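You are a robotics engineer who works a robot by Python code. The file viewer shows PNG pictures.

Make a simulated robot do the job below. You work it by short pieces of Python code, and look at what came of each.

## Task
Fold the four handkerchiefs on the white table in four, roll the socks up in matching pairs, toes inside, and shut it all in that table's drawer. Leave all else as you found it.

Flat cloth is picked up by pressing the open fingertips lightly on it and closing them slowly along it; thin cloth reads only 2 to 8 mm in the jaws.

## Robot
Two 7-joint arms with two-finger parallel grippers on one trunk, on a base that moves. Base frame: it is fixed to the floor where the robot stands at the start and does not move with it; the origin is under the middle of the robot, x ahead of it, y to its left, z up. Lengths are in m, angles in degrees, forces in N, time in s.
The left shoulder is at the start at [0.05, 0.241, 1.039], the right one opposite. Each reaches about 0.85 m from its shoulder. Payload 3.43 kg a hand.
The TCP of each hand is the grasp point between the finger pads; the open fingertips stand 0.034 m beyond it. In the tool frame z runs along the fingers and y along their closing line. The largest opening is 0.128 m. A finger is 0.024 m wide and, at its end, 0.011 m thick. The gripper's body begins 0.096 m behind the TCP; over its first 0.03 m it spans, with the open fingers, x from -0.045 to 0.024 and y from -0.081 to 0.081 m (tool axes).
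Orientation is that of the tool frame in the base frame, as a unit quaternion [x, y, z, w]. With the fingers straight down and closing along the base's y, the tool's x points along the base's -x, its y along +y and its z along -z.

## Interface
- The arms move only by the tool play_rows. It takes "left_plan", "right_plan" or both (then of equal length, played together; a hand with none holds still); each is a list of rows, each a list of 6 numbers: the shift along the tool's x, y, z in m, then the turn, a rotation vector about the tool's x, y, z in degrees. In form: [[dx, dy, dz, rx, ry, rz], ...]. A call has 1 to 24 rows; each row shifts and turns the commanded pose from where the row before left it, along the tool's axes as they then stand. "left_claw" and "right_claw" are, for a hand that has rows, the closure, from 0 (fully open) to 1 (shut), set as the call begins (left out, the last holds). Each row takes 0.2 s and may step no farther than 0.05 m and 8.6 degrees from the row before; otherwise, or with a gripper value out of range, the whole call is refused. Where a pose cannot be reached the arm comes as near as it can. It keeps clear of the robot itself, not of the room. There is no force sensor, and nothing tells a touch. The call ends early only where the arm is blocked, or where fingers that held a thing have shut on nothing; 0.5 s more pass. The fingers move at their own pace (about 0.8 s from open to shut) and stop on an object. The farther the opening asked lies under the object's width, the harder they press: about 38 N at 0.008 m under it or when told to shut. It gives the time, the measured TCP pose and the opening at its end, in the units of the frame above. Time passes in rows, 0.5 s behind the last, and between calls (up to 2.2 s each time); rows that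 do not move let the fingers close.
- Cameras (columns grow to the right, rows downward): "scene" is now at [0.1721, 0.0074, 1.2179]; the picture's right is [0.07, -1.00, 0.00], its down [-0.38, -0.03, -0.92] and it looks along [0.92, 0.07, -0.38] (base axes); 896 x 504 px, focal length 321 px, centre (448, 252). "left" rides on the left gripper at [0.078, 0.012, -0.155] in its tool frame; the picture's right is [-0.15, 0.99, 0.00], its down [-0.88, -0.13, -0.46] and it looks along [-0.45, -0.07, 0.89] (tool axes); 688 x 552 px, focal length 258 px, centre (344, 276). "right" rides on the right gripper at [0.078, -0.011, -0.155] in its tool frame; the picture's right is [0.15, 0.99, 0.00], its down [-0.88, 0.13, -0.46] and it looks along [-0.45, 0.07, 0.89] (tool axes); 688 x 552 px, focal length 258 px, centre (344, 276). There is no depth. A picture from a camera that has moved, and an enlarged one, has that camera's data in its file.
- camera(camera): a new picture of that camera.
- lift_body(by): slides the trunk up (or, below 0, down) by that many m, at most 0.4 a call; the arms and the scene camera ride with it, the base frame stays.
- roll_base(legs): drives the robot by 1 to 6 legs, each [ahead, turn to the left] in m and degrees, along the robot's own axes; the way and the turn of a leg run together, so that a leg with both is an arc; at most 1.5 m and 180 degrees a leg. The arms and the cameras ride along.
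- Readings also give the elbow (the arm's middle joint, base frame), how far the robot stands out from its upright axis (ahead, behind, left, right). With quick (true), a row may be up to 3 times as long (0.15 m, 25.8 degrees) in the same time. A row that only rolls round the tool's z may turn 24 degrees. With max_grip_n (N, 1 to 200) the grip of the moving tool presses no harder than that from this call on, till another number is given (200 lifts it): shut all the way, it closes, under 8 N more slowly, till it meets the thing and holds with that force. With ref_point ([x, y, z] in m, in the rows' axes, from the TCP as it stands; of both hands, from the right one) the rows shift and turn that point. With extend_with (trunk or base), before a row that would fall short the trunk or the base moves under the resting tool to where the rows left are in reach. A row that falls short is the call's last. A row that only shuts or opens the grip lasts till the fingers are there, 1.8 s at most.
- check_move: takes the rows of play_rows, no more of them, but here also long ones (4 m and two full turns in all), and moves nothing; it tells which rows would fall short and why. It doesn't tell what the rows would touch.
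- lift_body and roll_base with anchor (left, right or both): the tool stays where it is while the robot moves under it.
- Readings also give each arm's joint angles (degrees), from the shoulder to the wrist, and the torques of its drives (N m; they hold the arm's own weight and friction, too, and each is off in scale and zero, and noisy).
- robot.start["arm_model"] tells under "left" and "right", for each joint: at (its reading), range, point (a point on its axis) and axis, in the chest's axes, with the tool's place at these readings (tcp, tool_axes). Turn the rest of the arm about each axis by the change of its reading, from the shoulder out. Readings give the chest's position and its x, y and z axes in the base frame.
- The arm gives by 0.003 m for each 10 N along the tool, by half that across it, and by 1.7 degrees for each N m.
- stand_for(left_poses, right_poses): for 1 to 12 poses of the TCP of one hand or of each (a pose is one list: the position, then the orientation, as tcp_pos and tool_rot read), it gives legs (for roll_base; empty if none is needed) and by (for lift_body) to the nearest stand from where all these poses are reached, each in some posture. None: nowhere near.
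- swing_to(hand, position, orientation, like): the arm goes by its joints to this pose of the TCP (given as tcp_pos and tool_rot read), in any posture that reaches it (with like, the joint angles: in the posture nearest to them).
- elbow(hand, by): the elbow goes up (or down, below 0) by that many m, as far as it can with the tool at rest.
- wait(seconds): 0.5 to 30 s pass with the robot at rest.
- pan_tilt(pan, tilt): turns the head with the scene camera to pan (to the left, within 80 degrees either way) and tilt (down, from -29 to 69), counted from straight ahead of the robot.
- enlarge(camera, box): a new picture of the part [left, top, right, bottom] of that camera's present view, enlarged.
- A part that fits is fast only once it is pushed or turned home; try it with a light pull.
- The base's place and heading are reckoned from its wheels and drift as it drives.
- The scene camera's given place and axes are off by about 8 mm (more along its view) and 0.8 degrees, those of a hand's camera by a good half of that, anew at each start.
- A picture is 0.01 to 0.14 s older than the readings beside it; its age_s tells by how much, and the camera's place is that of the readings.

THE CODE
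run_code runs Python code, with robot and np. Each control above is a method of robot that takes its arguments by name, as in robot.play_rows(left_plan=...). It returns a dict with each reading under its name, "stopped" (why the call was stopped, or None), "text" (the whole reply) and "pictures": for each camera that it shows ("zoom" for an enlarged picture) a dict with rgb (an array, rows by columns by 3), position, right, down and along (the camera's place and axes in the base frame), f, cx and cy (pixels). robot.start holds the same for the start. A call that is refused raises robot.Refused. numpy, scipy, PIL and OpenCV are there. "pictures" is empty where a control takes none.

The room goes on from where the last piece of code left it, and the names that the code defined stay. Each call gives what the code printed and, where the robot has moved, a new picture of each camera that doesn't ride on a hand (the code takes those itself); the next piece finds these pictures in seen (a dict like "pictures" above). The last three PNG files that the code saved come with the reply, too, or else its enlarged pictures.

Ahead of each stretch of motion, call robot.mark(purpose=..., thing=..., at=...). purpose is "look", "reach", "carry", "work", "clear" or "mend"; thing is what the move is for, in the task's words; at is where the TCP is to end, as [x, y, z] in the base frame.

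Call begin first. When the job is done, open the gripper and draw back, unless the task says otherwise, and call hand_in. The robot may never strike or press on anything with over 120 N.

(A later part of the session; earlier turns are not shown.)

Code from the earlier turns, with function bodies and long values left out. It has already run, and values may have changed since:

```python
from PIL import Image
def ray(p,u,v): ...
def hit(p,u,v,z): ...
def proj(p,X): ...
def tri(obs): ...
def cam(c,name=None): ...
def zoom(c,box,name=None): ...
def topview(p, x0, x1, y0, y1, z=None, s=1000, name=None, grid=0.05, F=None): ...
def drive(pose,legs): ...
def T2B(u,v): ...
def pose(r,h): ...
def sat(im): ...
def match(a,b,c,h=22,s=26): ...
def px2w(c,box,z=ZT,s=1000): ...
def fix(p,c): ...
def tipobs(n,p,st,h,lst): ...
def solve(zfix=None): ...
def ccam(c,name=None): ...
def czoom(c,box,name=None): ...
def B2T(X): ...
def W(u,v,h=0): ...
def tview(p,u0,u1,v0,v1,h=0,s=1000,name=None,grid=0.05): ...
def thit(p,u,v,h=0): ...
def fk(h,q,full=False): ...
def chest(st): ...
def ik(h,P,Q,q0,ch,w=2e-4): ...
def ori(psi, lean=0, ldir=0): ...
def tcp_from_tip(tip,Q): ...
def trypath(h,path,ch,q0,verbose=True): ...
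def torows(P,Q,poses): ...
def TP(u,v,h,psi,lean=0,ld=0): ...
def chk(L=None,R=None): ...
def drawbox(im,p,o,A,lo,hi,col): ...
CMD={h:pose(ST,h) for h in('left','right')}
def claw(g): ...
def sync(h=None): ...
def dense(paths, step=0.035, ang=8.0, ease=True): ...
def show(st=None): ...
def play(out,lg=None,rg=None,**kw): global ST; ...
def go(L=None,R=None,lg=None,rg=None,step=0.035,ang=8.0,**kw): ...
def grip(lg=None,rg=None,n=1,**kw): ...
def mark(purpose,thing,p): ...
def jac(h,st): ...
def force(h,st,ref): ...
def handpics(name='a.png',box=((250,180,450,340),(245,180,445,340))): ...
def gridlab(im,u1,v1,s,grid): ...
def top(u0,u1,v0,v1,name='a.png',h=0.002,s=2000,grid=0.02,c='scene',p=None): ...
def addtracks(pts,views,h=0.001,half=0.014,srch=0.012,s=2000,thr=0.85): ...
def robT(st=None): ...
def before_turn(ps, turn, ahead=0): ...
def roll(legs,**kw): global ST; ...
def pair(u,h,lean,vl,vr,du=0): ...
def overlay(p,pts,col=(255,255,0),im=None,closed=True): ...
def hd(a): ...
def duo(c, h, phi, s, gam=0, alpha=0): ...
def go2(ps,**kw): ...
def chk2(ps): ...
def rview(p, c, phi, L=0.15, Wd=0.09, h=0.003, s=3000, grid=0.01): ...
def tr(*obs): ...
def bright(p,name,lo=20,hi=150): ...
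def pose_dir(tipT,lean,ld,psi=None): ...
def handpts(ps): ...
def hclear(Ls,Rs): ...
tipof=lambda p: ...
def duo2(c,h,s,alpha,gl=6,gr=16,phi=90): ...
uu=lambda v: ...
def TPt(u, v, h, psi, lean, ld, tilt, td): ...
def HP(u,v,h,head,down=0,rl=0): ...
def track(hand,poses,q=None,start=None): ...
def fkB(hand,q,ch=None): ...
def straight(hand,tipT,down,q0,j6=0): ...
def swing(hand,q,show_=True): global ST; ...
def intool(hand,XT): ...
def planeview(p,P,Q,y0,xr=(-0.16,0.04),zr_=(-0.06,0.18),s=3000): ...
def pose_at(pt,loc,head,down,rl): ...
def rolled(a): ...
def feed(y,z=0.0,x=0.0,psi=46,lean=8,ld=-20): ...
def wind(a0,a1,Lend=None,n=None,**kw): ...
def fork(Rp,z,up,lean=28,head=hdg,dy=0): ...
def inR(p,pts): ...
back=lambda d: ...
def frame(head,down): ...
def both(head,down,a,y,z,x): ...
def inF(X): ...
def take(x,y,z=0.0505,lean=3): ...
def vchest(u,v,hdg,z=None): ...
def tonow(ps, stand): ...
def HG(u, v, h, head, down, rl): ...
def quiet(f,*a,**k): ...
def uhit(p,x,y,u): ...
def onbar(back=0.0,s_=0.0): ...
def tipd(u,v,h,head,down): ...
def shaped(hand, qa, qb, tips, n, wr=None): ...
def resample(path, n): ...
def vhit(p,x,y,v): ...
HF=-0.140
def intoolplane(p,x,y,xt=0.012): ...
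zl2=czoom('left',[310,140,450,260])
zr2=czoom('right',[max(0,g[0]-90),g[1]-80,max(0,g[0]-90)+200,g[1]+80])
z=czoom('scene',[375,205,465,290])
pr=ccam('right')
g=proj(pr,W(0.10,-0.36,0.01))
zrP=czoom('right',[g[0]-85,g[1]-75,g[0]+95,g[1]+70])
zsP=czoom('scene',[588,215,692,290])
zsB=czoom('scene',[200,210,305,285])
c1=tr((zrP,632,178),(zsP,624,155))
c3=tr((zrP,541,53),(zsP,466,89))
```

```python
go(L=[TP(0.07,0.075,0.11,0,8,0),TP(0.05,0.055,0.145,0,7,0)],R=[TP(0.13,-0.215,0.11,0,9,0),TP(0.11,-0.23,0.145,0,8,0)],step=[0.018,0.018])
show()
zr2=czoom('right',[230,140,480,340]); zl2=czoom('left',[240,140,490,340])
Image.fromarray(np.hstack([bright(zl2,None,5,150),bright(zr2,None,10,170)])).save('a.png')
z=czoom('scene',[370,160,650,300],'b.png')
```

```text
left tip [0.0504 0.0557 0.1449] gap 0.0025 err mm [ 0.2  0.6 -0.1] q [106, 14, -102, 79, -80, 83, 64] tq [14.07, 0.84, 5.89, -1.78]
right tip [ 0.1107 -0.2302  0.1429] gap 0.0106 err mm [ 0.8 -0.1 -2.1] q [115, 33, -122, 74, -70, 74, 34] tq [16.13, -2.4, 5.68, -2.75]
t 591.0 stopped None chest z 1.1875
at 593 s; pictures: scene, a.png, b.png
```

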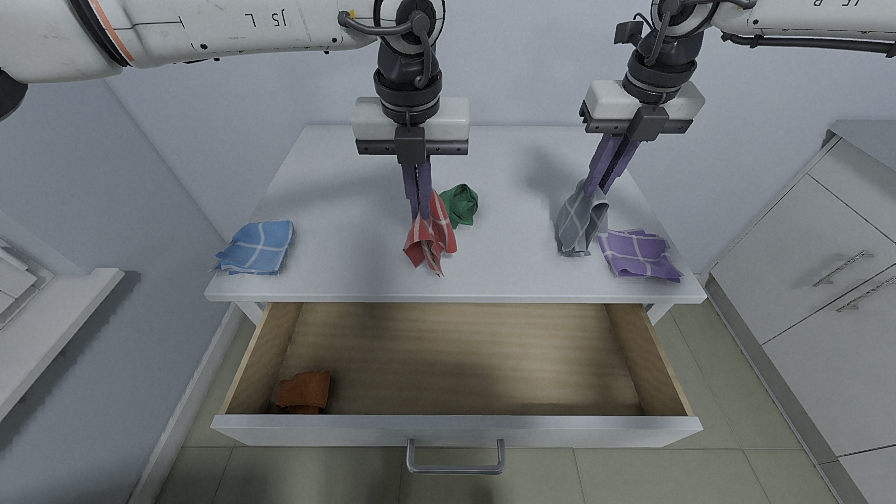

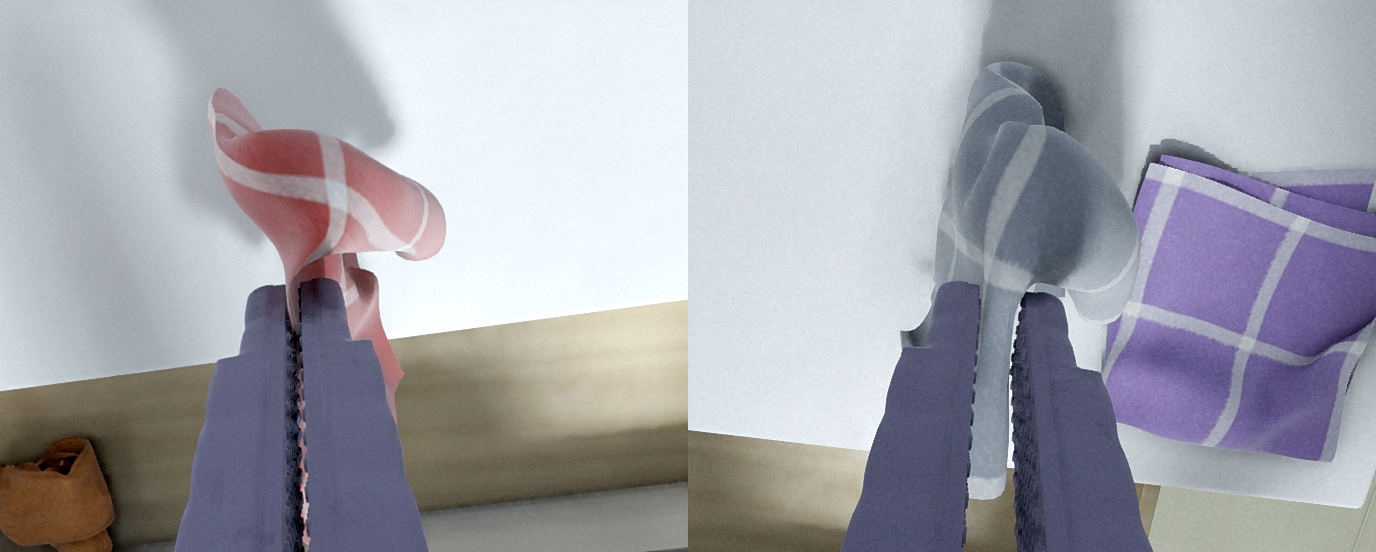

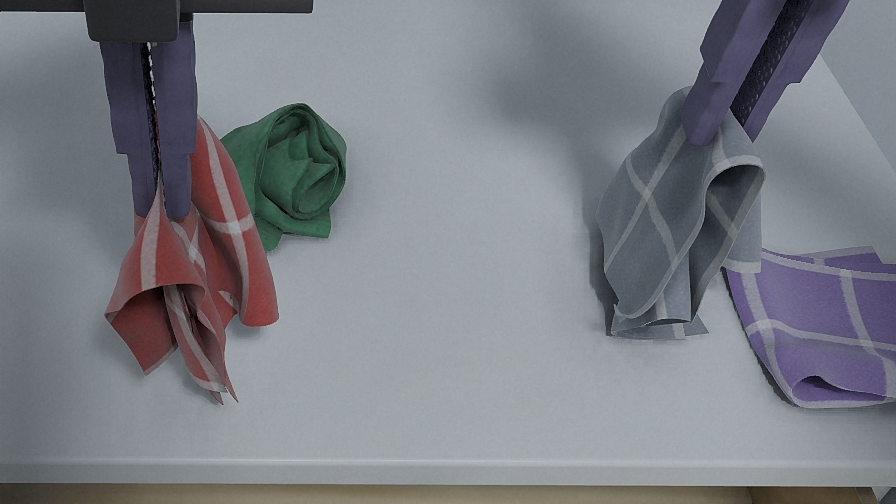

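```python
ud=-0.10
Rp=[TP(-0.03,-0.27,0.145,0,4,0),TP(ud+0.005,-0.293,0.075,0,2,0),TP(ud,-0.30,-0.008,0,2,0)]
Rq=[TP(ud,-0.278,-0.042,0,4,0),TP(ud,-0.242,-0.093,0,6,0),TP(ud,-0.217,-0.123,0,8,0),TP(ud,-0.208,-0.130,0,8,0)]
Lp=[TP(-0.03,0.02,0.145,0,4,0),TP(ud+0.005,-0.01,0.085,0,3,0),TP(ud,-0.025,0.012,0,3,0)]
r=chk(L=Lp,R=Rp); r2=chk(R=Rp+Rq)
print(min(hclear(Lp,Rp)))
assert 'fall short' not in r['text'] and 'fall short' not in r2['text']
mark('carry','grey handkerchief',Rq[-1])
go(L=Lp,R=Rp,step=0.028)
go(R=Rq,step=[0.014,0.016,0.012,0.006])
show()
zr2=czoom('right',[230,120,520,350]); bright(zr2,'a.png',5,130)
z=czoom('scene',[430,270,700,430],'b.png')
```

```text
every row is in reach
every row is in reach
0.113
left tip [-0.0994 -0.0242  0.0116] gap 0.0025 err mm [ 0.5  0.9 -0.4] q [97, 4, -110, 98, -88, 70, 93] tq [12.17, 0.93, 5.66, -0.68]
right tip [-0.1005 -0.2088 -0.1316] gap 0.0106 err mm [-0.3 -0.7 -1.6] q [82, 47, -124, 114, -124, 55, 81] tq [11.21, 0.51, 4.61, 0.94]
t 598.4 stopped None chest z 1.1866
at 599 s; pictures: scene, a.png, b.png
```

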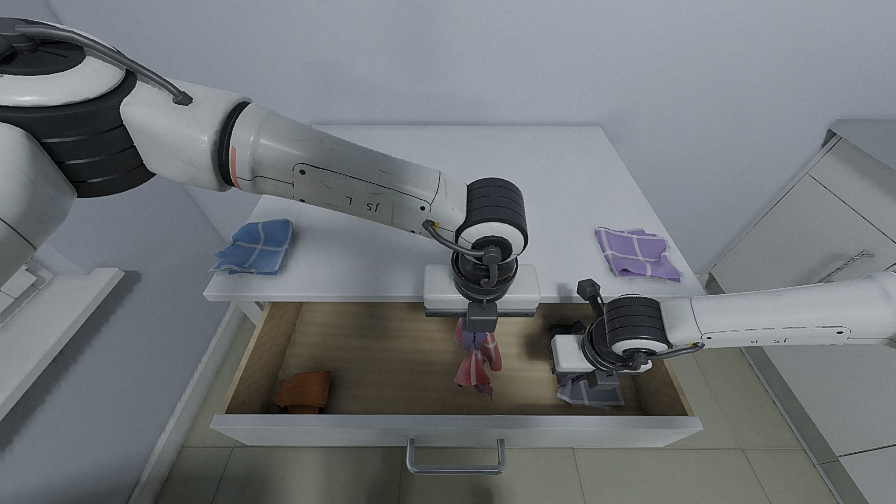

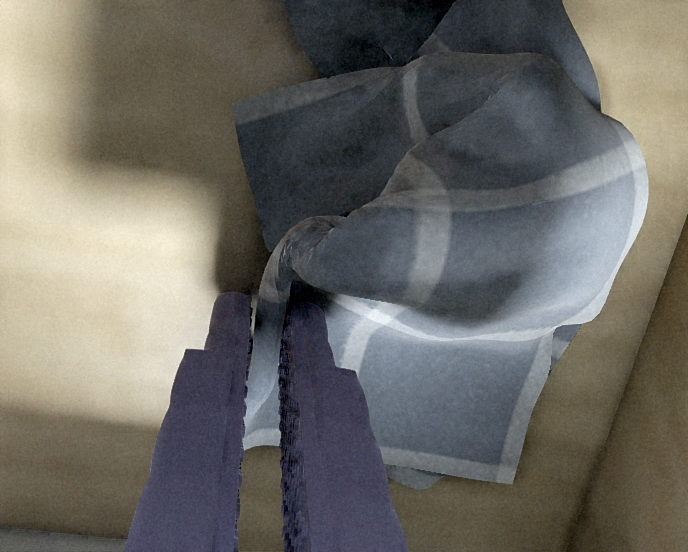

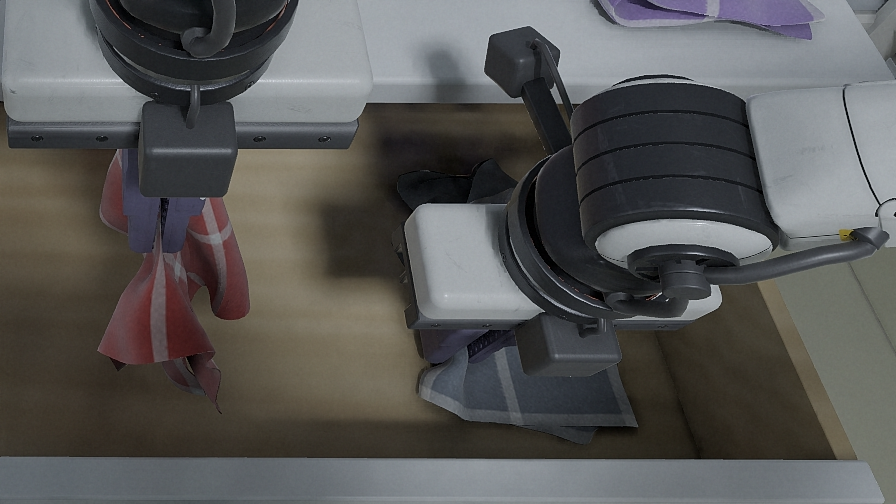

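```python
pr=ccam('right'); bright(pr,'a.png',3,110)
zr2=czoom('right',[260,0,560,240]); bright(zr2,'b.png',0,70)
pl=ccam('left'); bright(pl,'c.png',3,130)
```

```text
at 599 s; pictures: a.png, b.png, c.png
```

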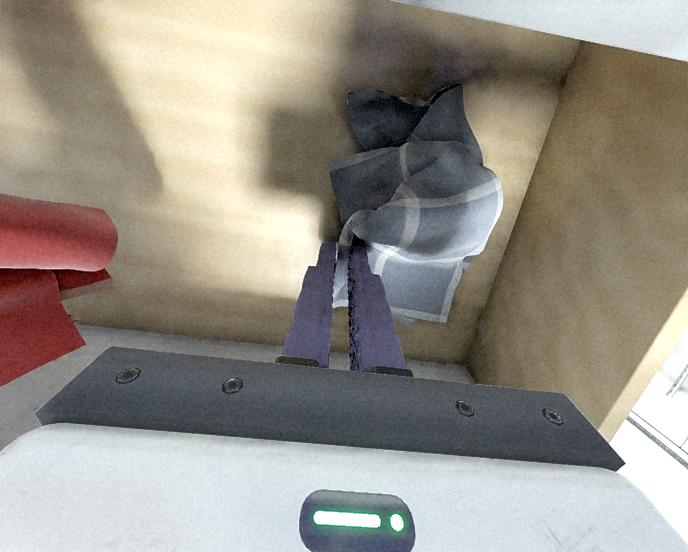

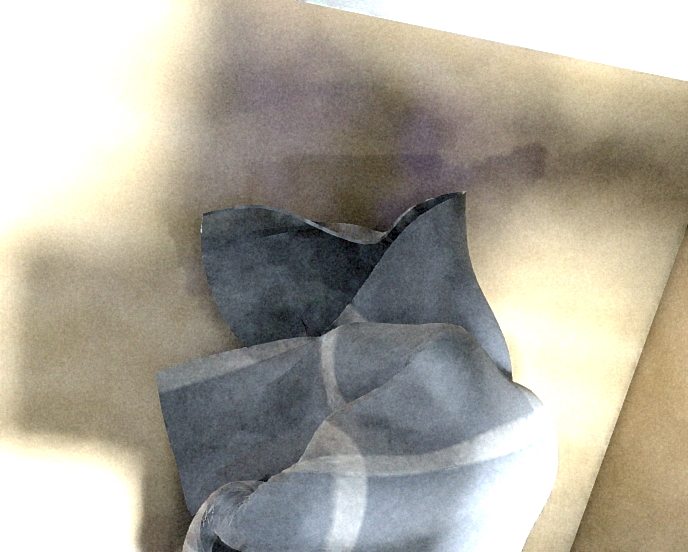

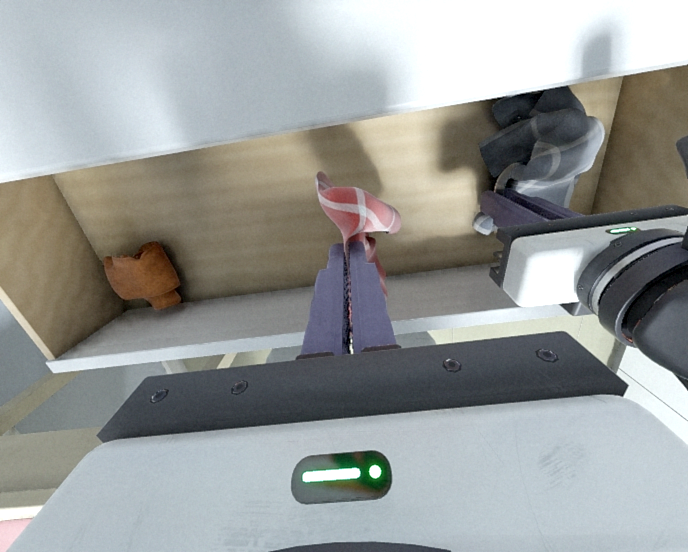

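```python
z=czoom('scene',[435,320,525,410]); bright(z,'a.png',0,130)
zr2=czoom('right',[0,170,220,400]); bright(zr2,'b.png',0,110)
zl2=czoom('left',[290,155,430,320]); bright(zl2,'c.png',3,130)
```

```text
at 599 s; pictures: a.png, b.png, c.png
```

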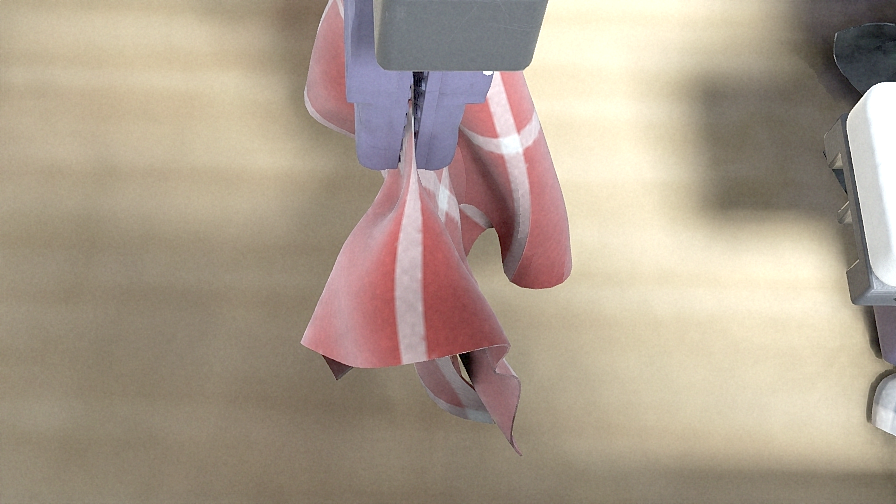

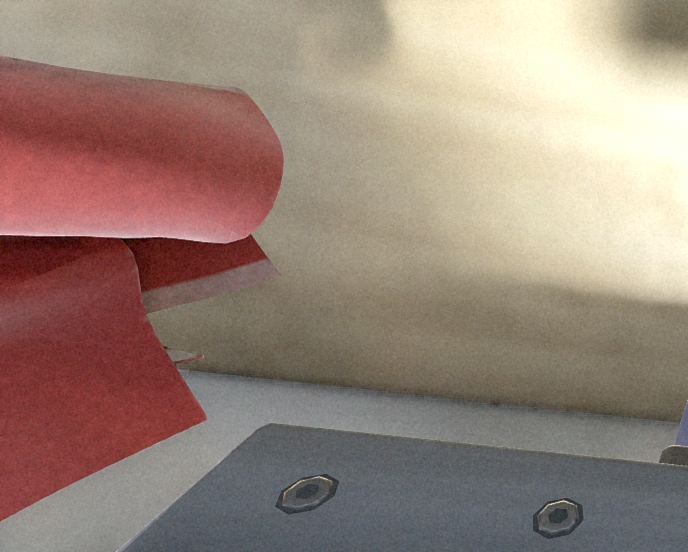

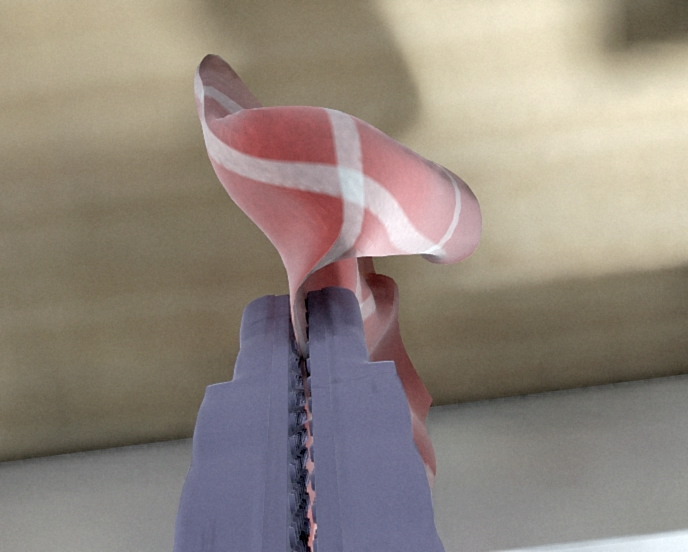

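```python
Lq=[TP(ud,-0.018,-0.012,0,4,0),TP(ud,0.012,-0.045,0,5,0),TP(ud,0.052,-0.094,0,7,0),TP(ud,0.078,-0.123,0,8,0),TP(ud,0.088,-0.131,0,8,0)]
r=chk(L=Lq); assert 'fall short' not in r['text']
mark('carry','red handkerchief',Lq[-1])
go(L=Lq,step=[0.012,0.014,0.016,0.012,0.006])
show()
zl2=czoom('left',[250,100,560,350]); bright(zl2,'a.png',3,120)
```

```text
every row is in reach
left tip [-0.0998  0.0887 -0.1313] gap 0.0025 err mm [ 0.1  0.7 -0.3] q [86, 16, -128, 105, -116, 55, 101] tq [12.15, 0.01, 4.53, 1.24]
right tip [-0.1006 -0.2091 -0.1311] gap 0.0106 err mm [-0.4 -1.  -1.1] q [82, 47, -124, 114, -124, 55, 81] tq [11.71, 0.11, 4.74, 0.93]
t 602.0 stopped None chest z 1.1878
at 602 s; pictures: scene, a.png
```

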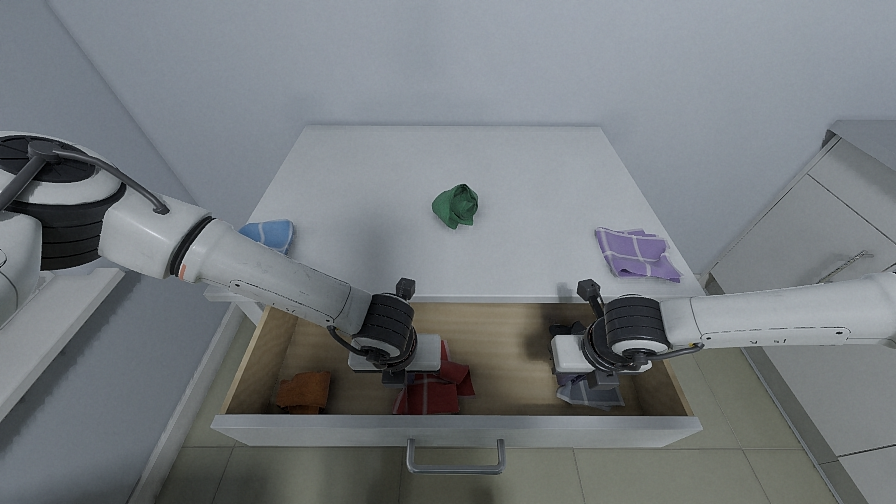

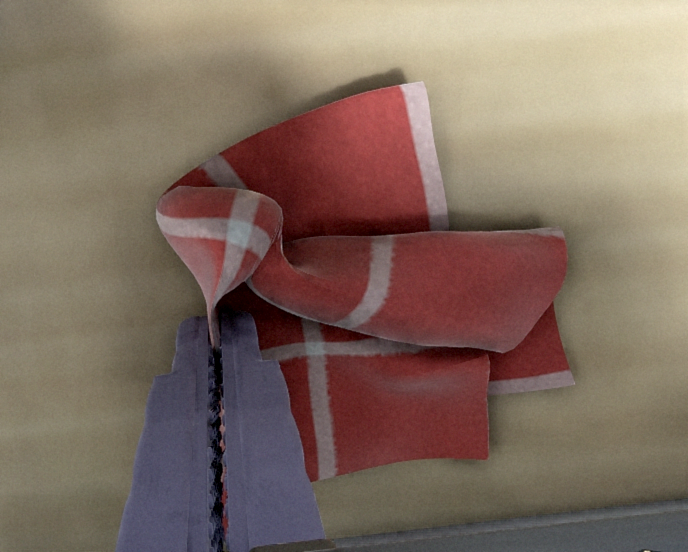

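```python
pr=ccam('right'); zr2=czoom('right',[300,60,540,350])
im=top(-0.2,0.02,-0.35,-0.15,None,h=HF+0.003,s=4000,p=zr2)
Image.fromarray(np.clip((im.astype(float)/110)**0.8*255,0,255).astype(np.uint8)).save('a.png')
im=top(-0.2,0.0,-0.08,0.13,None,h=HF+0.003,s=4000,p=zl2)
Image.fromarray(np.clip((im.astype(float)/130)**0.8*255,0,255).astype(np.uint8)).save('b.png')
zl3=czoom('left',[465,70,625,250]); bright(zl3,'c.png',0,70)
```

```text
at 602 s; pictures: a.png, b.png, c.png
```

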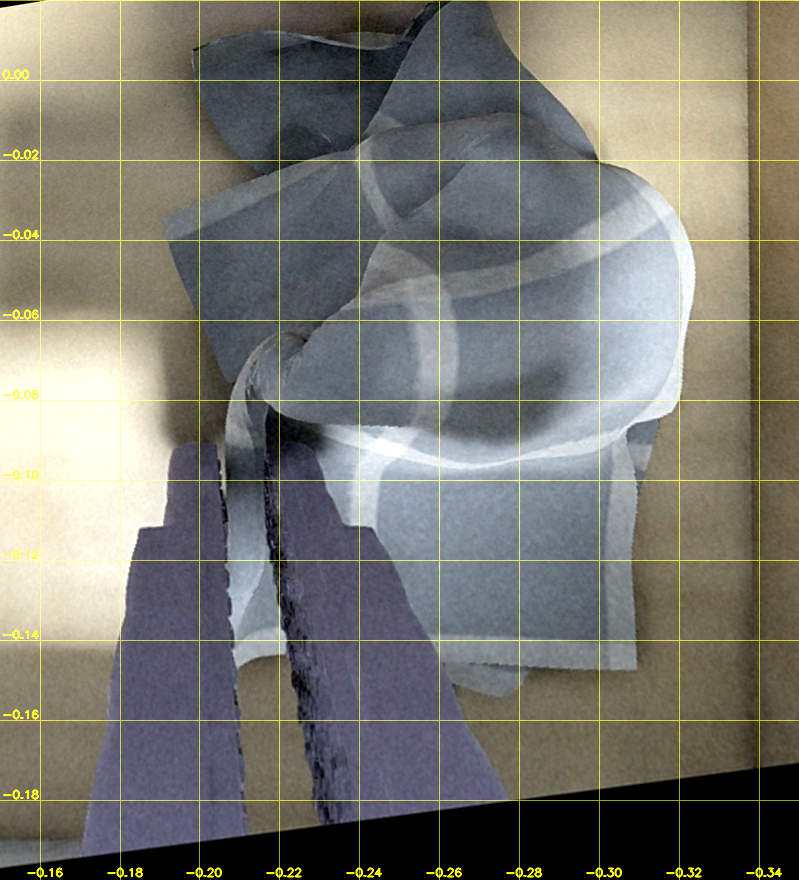

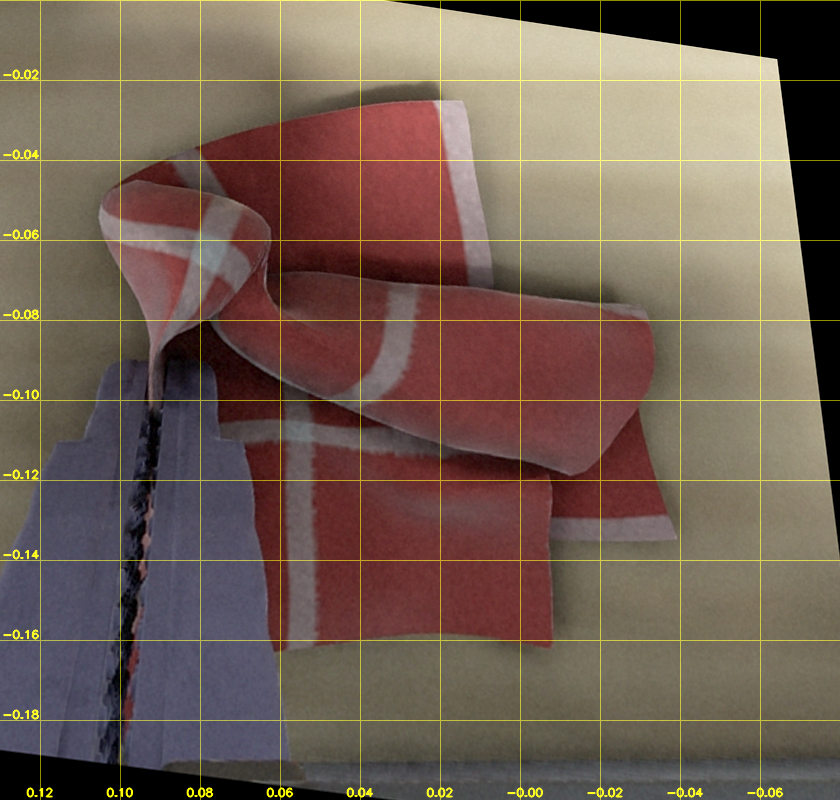

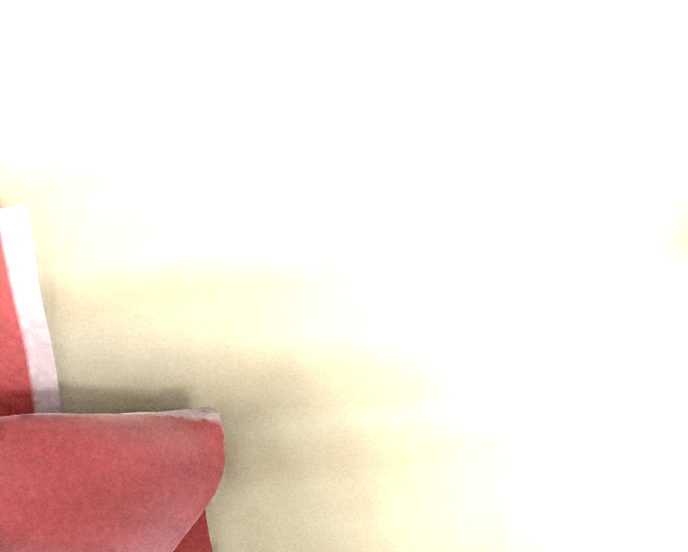

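```python
show()
pre=TP(0.165,-0.045,0.10,22,38,22)
Rp=[TP(ud,-0.208,-0.10,0,8,0),TP(-0.085,-0.19,0.0,0,10,0),TP(0.02,-0.125,0.085,10,22,12),pre]
Lp=[TP(ud,0.09,-0.10,0,8,0),TP(-0.09,0.13,0.0,0,6,0),TP(-0.04,0.24,0.075,0,5,0),TP(0.02,0.31,0.10,0,5,0)]
r=chk(L=Lp,R=Rp); print(min(hclear(Lp,Rp))); assert 'fall short' not in r['text']
mark('clear','grey and red handkerchiefs',Rp[1])
grip(lg=0.03,rg=0.036,n=1,max_grip_n=200)
go(L=Lp[:1],R=Rp[:1],step=0.015)
mark('mend','green socks',pre)
go(L=Lp[1:],R=Rp[1:],step=0.042,lg=0.05,rg=0.036)
show()
zr2=czoom('right',[240,110,470,310]); bright(zr2,'a.png',0,120)
zd=czoom('scene',[370,310,650,420]); bright(zd,'b.png',3,150)
```

```text
left tip [-0.0998  0.0887 -0.1313] gap 0.0025 err mm [ 0.1  0.7 -0.3] q [86, 16, -128, 105, -116, 55, 101] tq [12.15, 0.01, 4.53, 1.24]
right tip [-0.1006 -0.2091 -0.1311] gap 0.0106 err mm [-0.4 -1.  -1.1] q [82, 47, -124, 114, -124, 55, 81] tq [11.71, 0.11, 4.74, 0.93]
t 602.0 stopped None chest z 1.1878
every row is in reach
0.135
left tip [0.0195 0.3108 0.0996] gap 0.0496 err mm [-0.5  0.7 -0.4] q [114, 51, -120, 97, -80, 74, 42] tq [12.13, -2.48, 5.52, -1.18]
right tip [ 0.1652 -0.0457  0.0985] gap 0.0356 err mm [ 0.4 -0.7 -1.4] q [98, 27, -108, 89, -112, 48, 52] tq [15.55, 0.25, 6.06, -0.67]
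t 606.4 stopped None chest z 1.1882
at 606 s; pictures: scene, a.png, b.png
```

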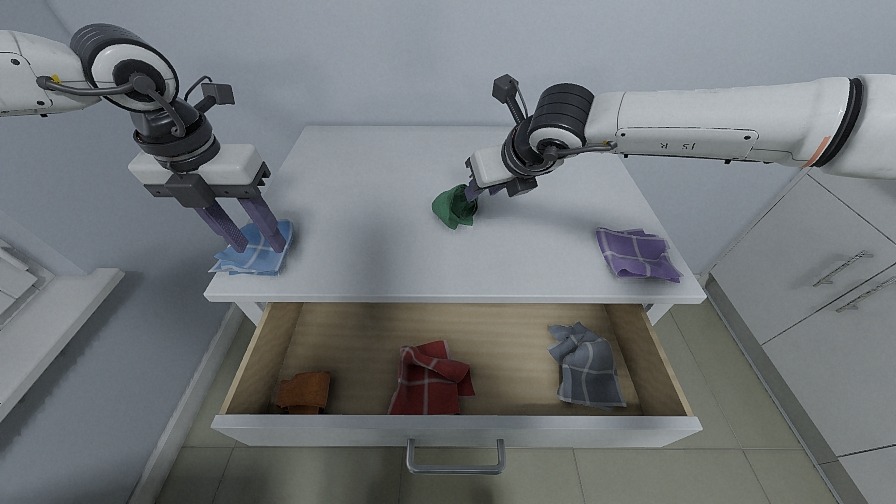

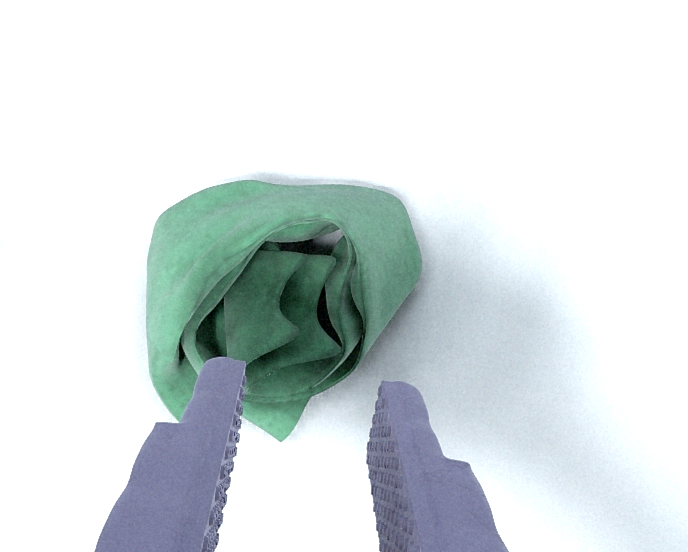

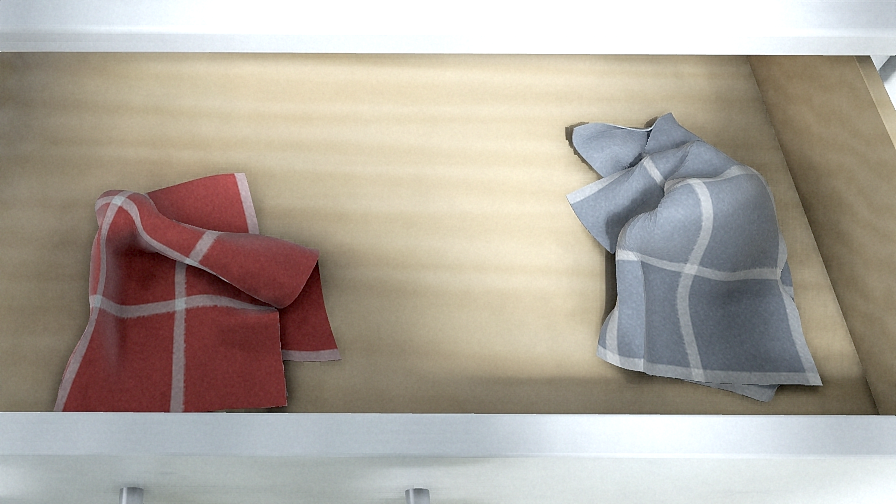

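```python
zg=czoom('right',[280,160,395,265]); bright(zg,'a.png',0,90)
zsg=czoom('scene',[420,175,500,235]); bright(zsg,'b.png',0,110)
pl=ccam('left'); g=proj(pl,W(0.22,0,0.03)); print(g)
```

```text
[ 771.238  -120.4788]
at 606 s; pictures: a.png, b.png
```

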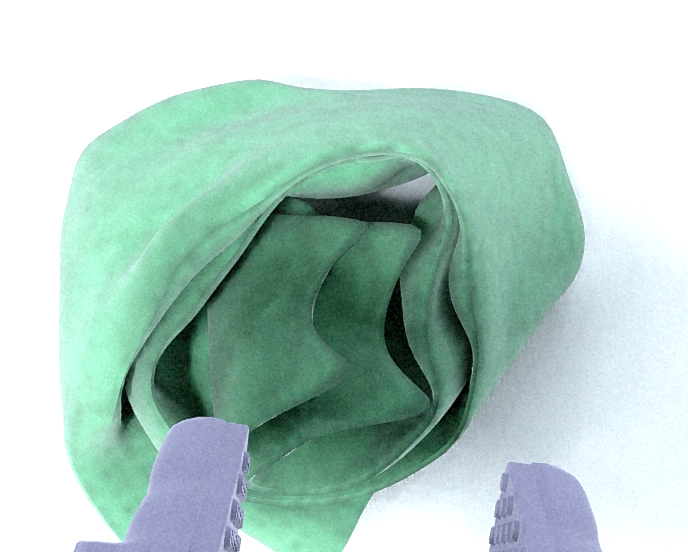

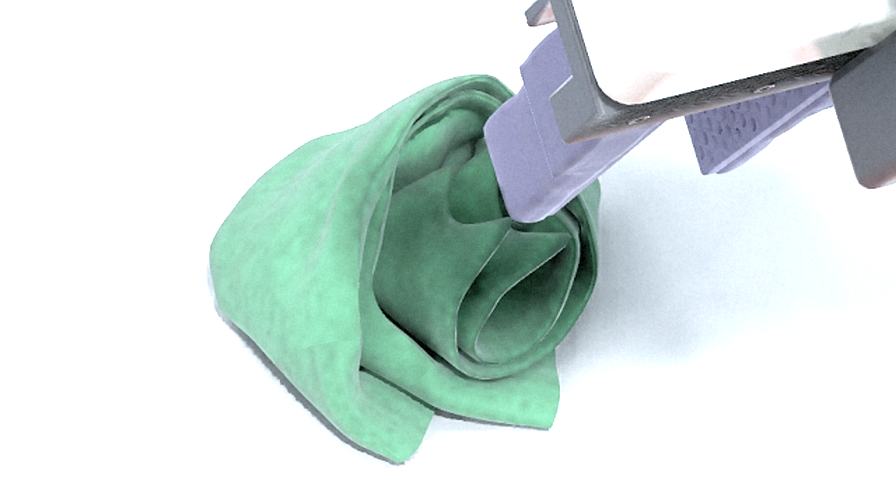

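```python
S1=tr((zg,348,368),(zsg,512,224)); S2=tr((zg,432,405),(zsg,569,237)); T1=tr((zg,368,222),(zsg,448,166)); N1=tr((zg,313,318),(zsg,452,215))
Rt=tr((zg,400,153),(zsg,470,87)); 
print('bottom rim',[thit(zg,300,495,h).round(4).tolist() for h in(0.005,0.015,0.025)],[thit(zsg,490,366,h).round(4).tolist() for h in(0.005,0.015,0.025)])
print('left pocket',[thit(zg,185,380,h).round(4).tolist() for h in(0.005,0.015,0.03)])
print('right pocket',[thit(zg,380,450,h).round(4).tolist() for h in(0.005,0.015,0.03)],[thit(zsg,525,310,h).round(4).tolist() for h in(0.005,0.015,0.03)])
print(B2T(zg['position']),B2T(zsg['position']))
```

```text
[ 0.2034 -0.0261  0.0425] [[-1.5, -1.5], [1.6, 0.5]]
[ 0.2085 -0.0422  0.0339] [[-5.4, -4.9], [5.6, 1.3]]
[ 0.2363 -0.0121  0.0337] [[-6.0, -7.0], [6.4, 2.7]]
[ 0.211  -0.0129  0.0381] [[-7.7, -8.3], [8.0, 3.0]]
[ 0.2403 -0.0157  0.0568] [[-1.3, -1.7], [1.4, 0.6]]
bottom rim [[0.186, -0.0271, 0.005], [0.1835, -0.0281, 0.015], [0.1811, -0.0291, 0.025]] [[0.1919, -0.0215, 0.005], [0.181, -0.0208, 0.015], [0.1701, -0.0201, 0.025]]
left pocket [[0.1959, 0.0073, 0.005], [0.1931, 0.0051, 0.015], [0.1889, 0.0017, 0.03]]
right pocket [[0.2037, -0.0373, 0.005], [0.2006, -0.0379, 0.015], [0.196, -0.0389, 0.03]] [[0.2137, -0.0313, 0.005], [0.2024, -0.0304, 0.015], [0.1854, -0.029, 0.03]]
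[ 0.1155 -0.0557  0.2906] [-0.3248  0.0124  0.4804]
at 606 s; pictures: none, as the robot has not moved
```

```python
print(tr((zg,472,375),(zsg,597,262)))
print([thit(zg,582,250,h).round(3).tolist() for h in(0.0,0.02)])
tipG=np.array([0.230,-0.034,0.013]); aa=np.array([np.sin(np.radians(38))*np.cos(np.radians(22)),np.sin(np.radians(38))*np.sin(np.radians(22)),-np.cos(np.radians(38))])
Rp=[TP(*(tipG-aa*0.06),22,38,22),TP(*tipG,22,38,22)]
r=chk(R=Rp); assert 'fall short' not in r['text']
mark('mend','green socks',Rp[-1])
go(R=Rp,rg=0.048,step=[0.016,0.014])
show()
zg=czoom('right',[260,170,440,320]); bright(zg,'a.png',0,100)
zsg=czoom('scene',[420,175,500,235]); bright(zsg,'b.png',0,110)
```

```text
[ 0.2262 -0.0487  0.0116] [[6.2, 5.8], [-6.7, -1.6]]
[ 0.2262 -0.0487  0.0116]
[[0.271, -0.054, 0.0], [0.261, -0.055, 0.02]]
every row is in reach
left tip [0.0197 0.3109 0.1001] gap 0.0496 err mm [-0.4  0.8  0.1] q [114, 51, -120, 97, -80, 74, 42] tq [11.23, -3.32, 6.04, -1.25]
right tip [ 0.2297 -0.0349  0.0151] gap 0.0476 err mm [-0.2 -1.2  2.1] q [86, 16, -108, 63, -109, 38, 39] tq [13.09, -0.53, 3.54, -0.85]
t 608.4 stopped None chest z 1.1884
at 609 s; pictures: scene, a.png, b.png
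```

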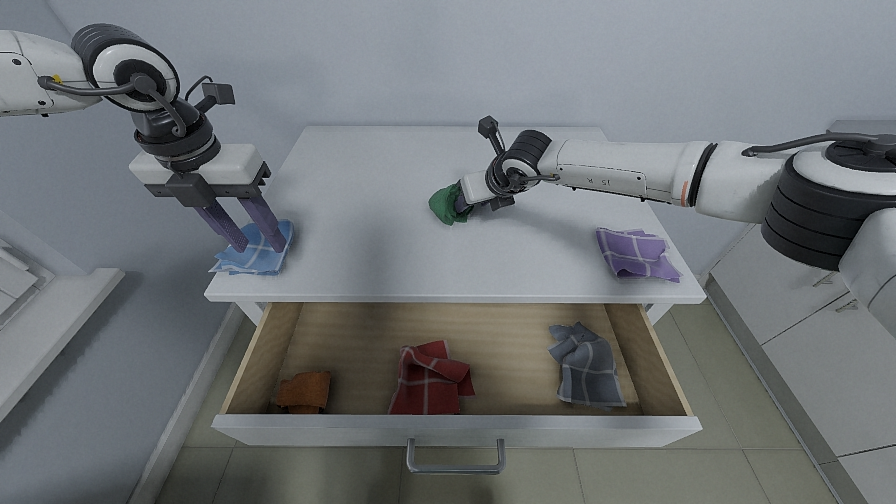

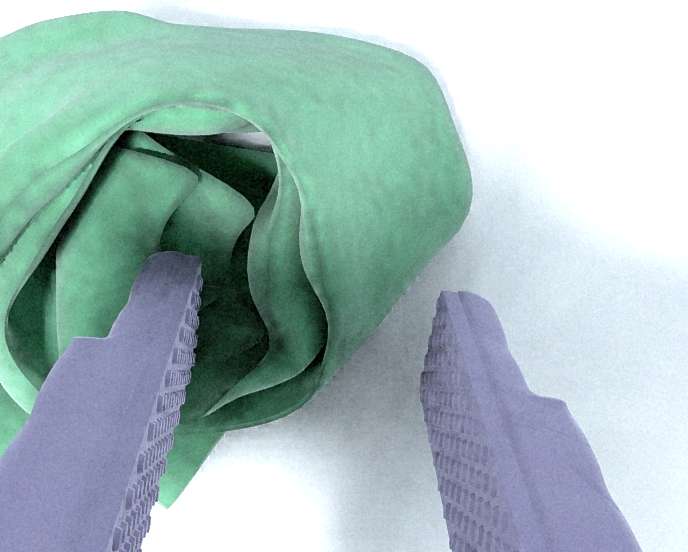

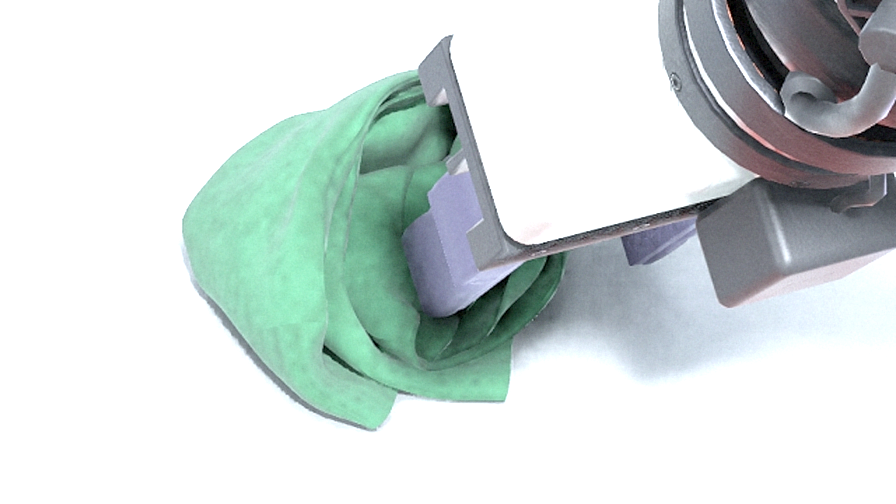

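```python
p=TP(0.231,-0.030,0.019,22,38,22)
go(R=[p],step=0.006)
go(R=[p]*24,rg=0.0,max_grip_n=25)
show()
go(R=[TP(0.222,-0.03,0.05,22,38,22),TP(0.18,-0.01,0.14,18,42,18),TP(0.12,0.03,0.215,12,46,12)],step=[0.012,0.025,0.028])
show()
zg=czoom('right',[220,140,470,340]); bright(zg,'a.png',0,130)
s=ccam('scene'); g=proj(s,W(0.12,0.04,0.13)); zsg=czoom('scene',[g[0]-90,g[1]-80,g[0]+90,g[1]+80]); bright(zsg,'b.png',0,150)
```

```text
left tip [0.0204 0.311  0.0996] gap 0.0496 err mm [ 0.3  1.  -0.4] q [114, 51, -120, 97, -80, 74, 42] tq [11.68, -3.43, 5.46, -1.45]
right tip [ 0.2308 -0.0306  0.017 ] gap 0.0048 err mm [-0.2 -0.7 -2. ] q [86, 15, -108, 63, -110, 39, 40] tq [17.01, -0.34, 4.82, -1.09]
t 612.9 stopped None chest z 1.1882
left tip [0.0204 0.3109 0.0991] gap 0.0496 err mm [ 0.4  0.9 -0.9] q [114, 51, -120, 97, -80, 74, 42] tq [12.55, -2.35, 6.11, -0.97]
right tip [0.1206 0.0292 0.2124] gap 0.0048 err mm [ 0.7 -0.7 -2.5] q [109, 17, -103, 99, -119, 67, 80] tq [15.47, 0.96, 5.82, -2.29]
t 615.9 stopped None chest z 1.187
at 618 s; pictures: scene, a.png, b.png
```

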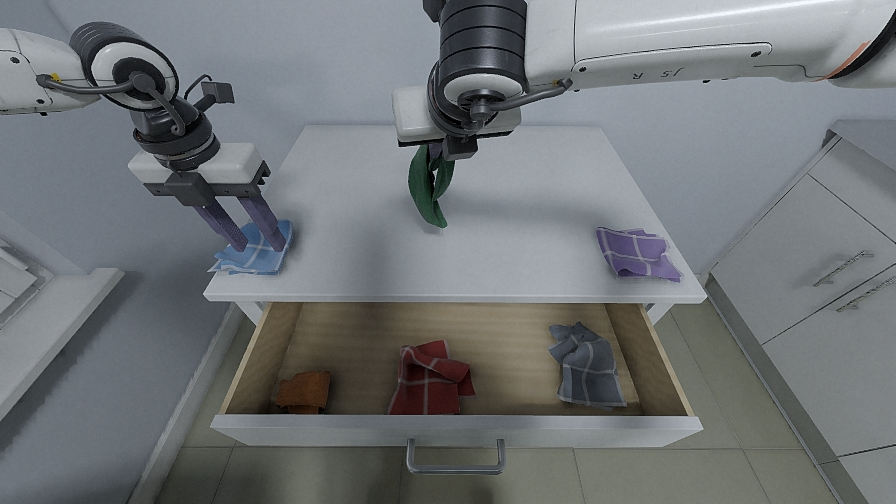

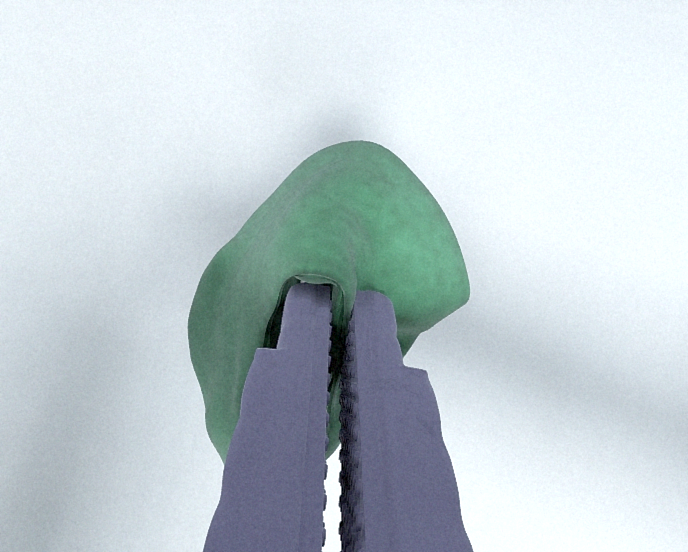

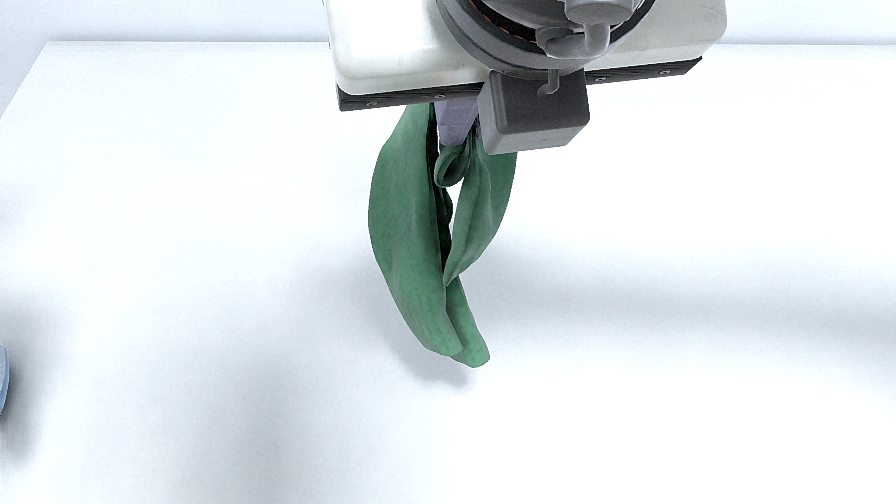

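```python
pl=ccam('left'); g=proj(pl,W(0.13,0.03,0.08)); print(g); bright(pl,'a.png',0,150)
zs2=czoom('scene',[395,150,475,240]); bright(zs2,'b.png',0,130)
print([thit(zsg,470,363,h).round(3).tolist() for h in(0.0,0.03,0.06,0.09)])
```

```text
[770.1916  23.6947]
[[0.168, 0.032, 0.0], [0.137, 0.031, 0.03], [0.106, 0.03, 0.06], [0.076, 0.029, 0.09]]
at 619 s; pictures: a.png, b.png
```

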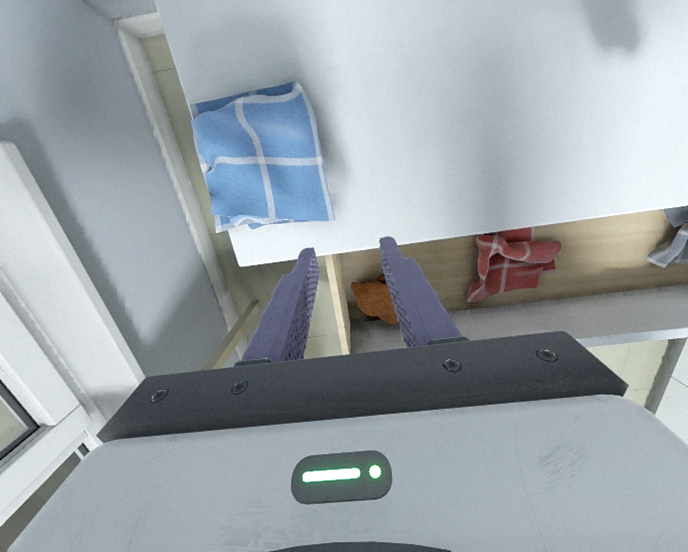

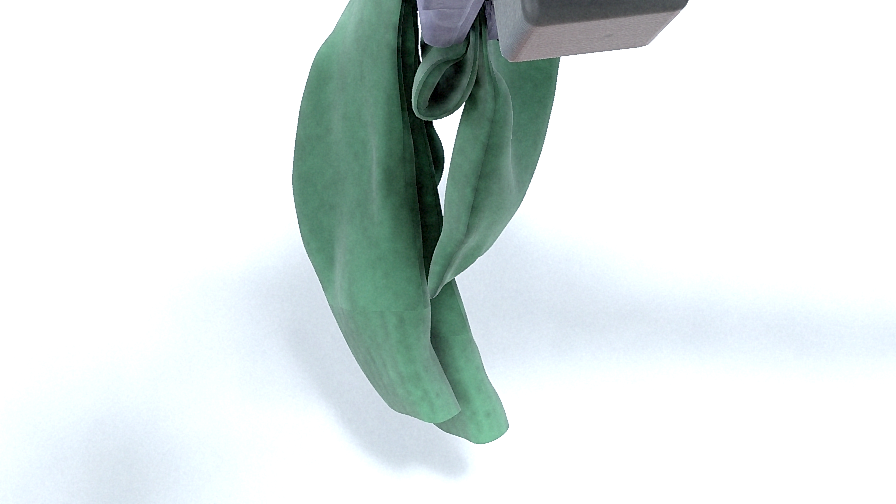

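```python
Rp=[TP(0.06,0.10,0.185,5,48,5),TP(0.045,0.115,0.148,0,50,0),TP(0.045,0.075,0.115,0,50,0),TP(0.045,0.0,0.075,0,50,0),TP(0.045,-0.05,0.04,0,50,0),TP(0.045,-0.07,0.028,0,50,0)]
r=chk(R=Rp); print(min(hclear([CMD['left']]*len(Rp),Rp))); assert 'fall short' not in r['text']
print(np.array([B2T(x) for x in handpts(Rp[-1])])[:18].round(3)[[0,2,6,8]])
mark('mend','green socks',Rp[-1])
go(R=Rp,step=[0.028,0.018,0.02,0.024,0.02,0.012])
show()
zg=czoom('right',[120,110,470,360]); bright(zg,'a.png',0,150)
zsg=czoom('scene',[360,220,540,310]); bright(zsg,'b.png',0,170)
```

```text
every row is in reach
0.036
[[-0.084  0.011  0.077]
 [-0.133  0.011  0.118]
 [-0.084 -0.151  0.077]
 [-0.133 -0.151  0.118]]
left tip [0.0205 0.3108 0.0997] gap 0.0496 err mm [ 0.4  0.8 -0.3] q [114, 51, -120, 97, -80, 74, 42] tq [11.55, -3.4, 5.67, -1.13]
right tip [ 0.0446 -0.0702  0.0261] gap 0.0048 err mm [-0.3 -0.1 -1.8] q [97, 20, -128, 118, -153, 75, 123] tq [13.13, -0.8, 5.15, -0.6]
t 622.6 stopped None chest z 1.1882
at 623 s; pictures: scene, a.png, b.png
```

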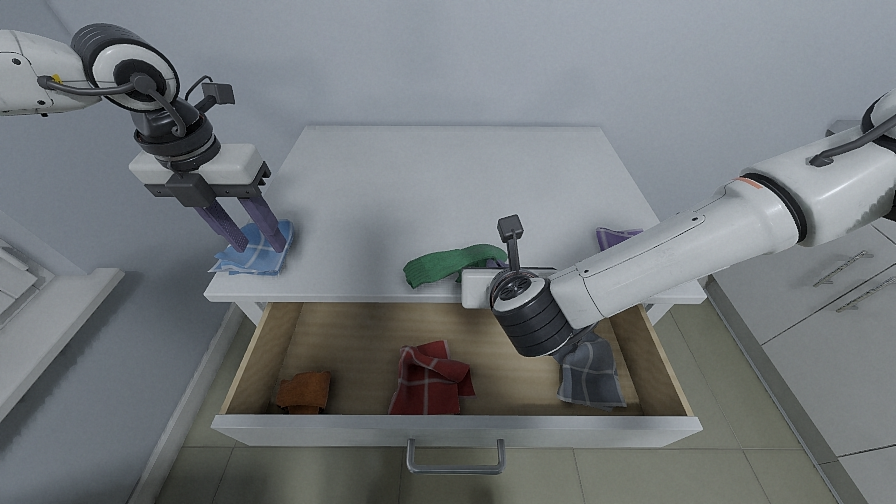

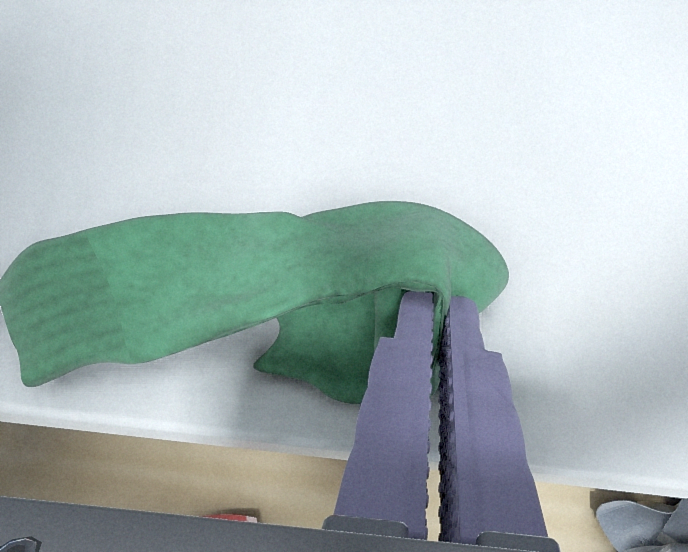

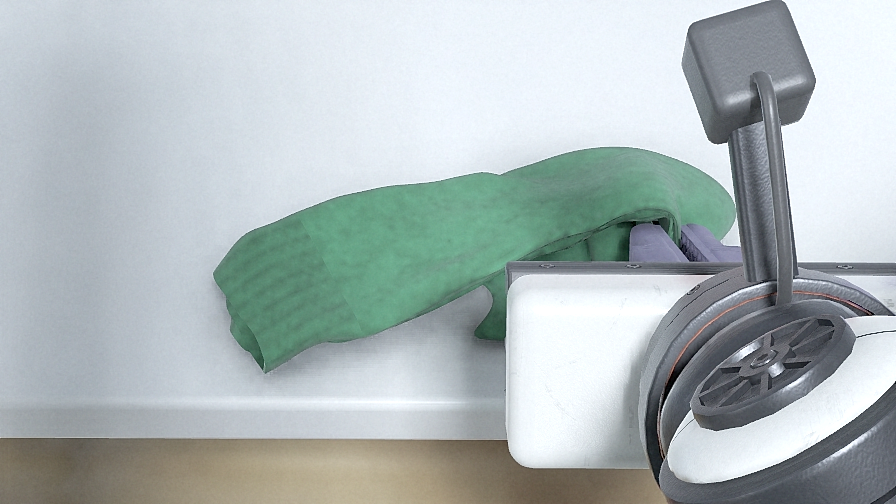

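```python
pl=ccam('left'); g=proj(pl,W(0.04,0.07,0.01)); print(g)
zl2=czoom('left',[g[0]-55,g[1]-50,min(688,g[0]+75),g[1]+50]); bright(zl2,'a.png',0,140)
zs2=czoom('scene',[395,245,455,295]); bright(zs2,'b.png',0,170)
zr2=czoom('right',[70,200,200,330]); bright(zr2,'c.png',0,150)
```

```text
[580.7382 180.189 ]
at 623 s; pictures: a.png, b.png, c.png
```

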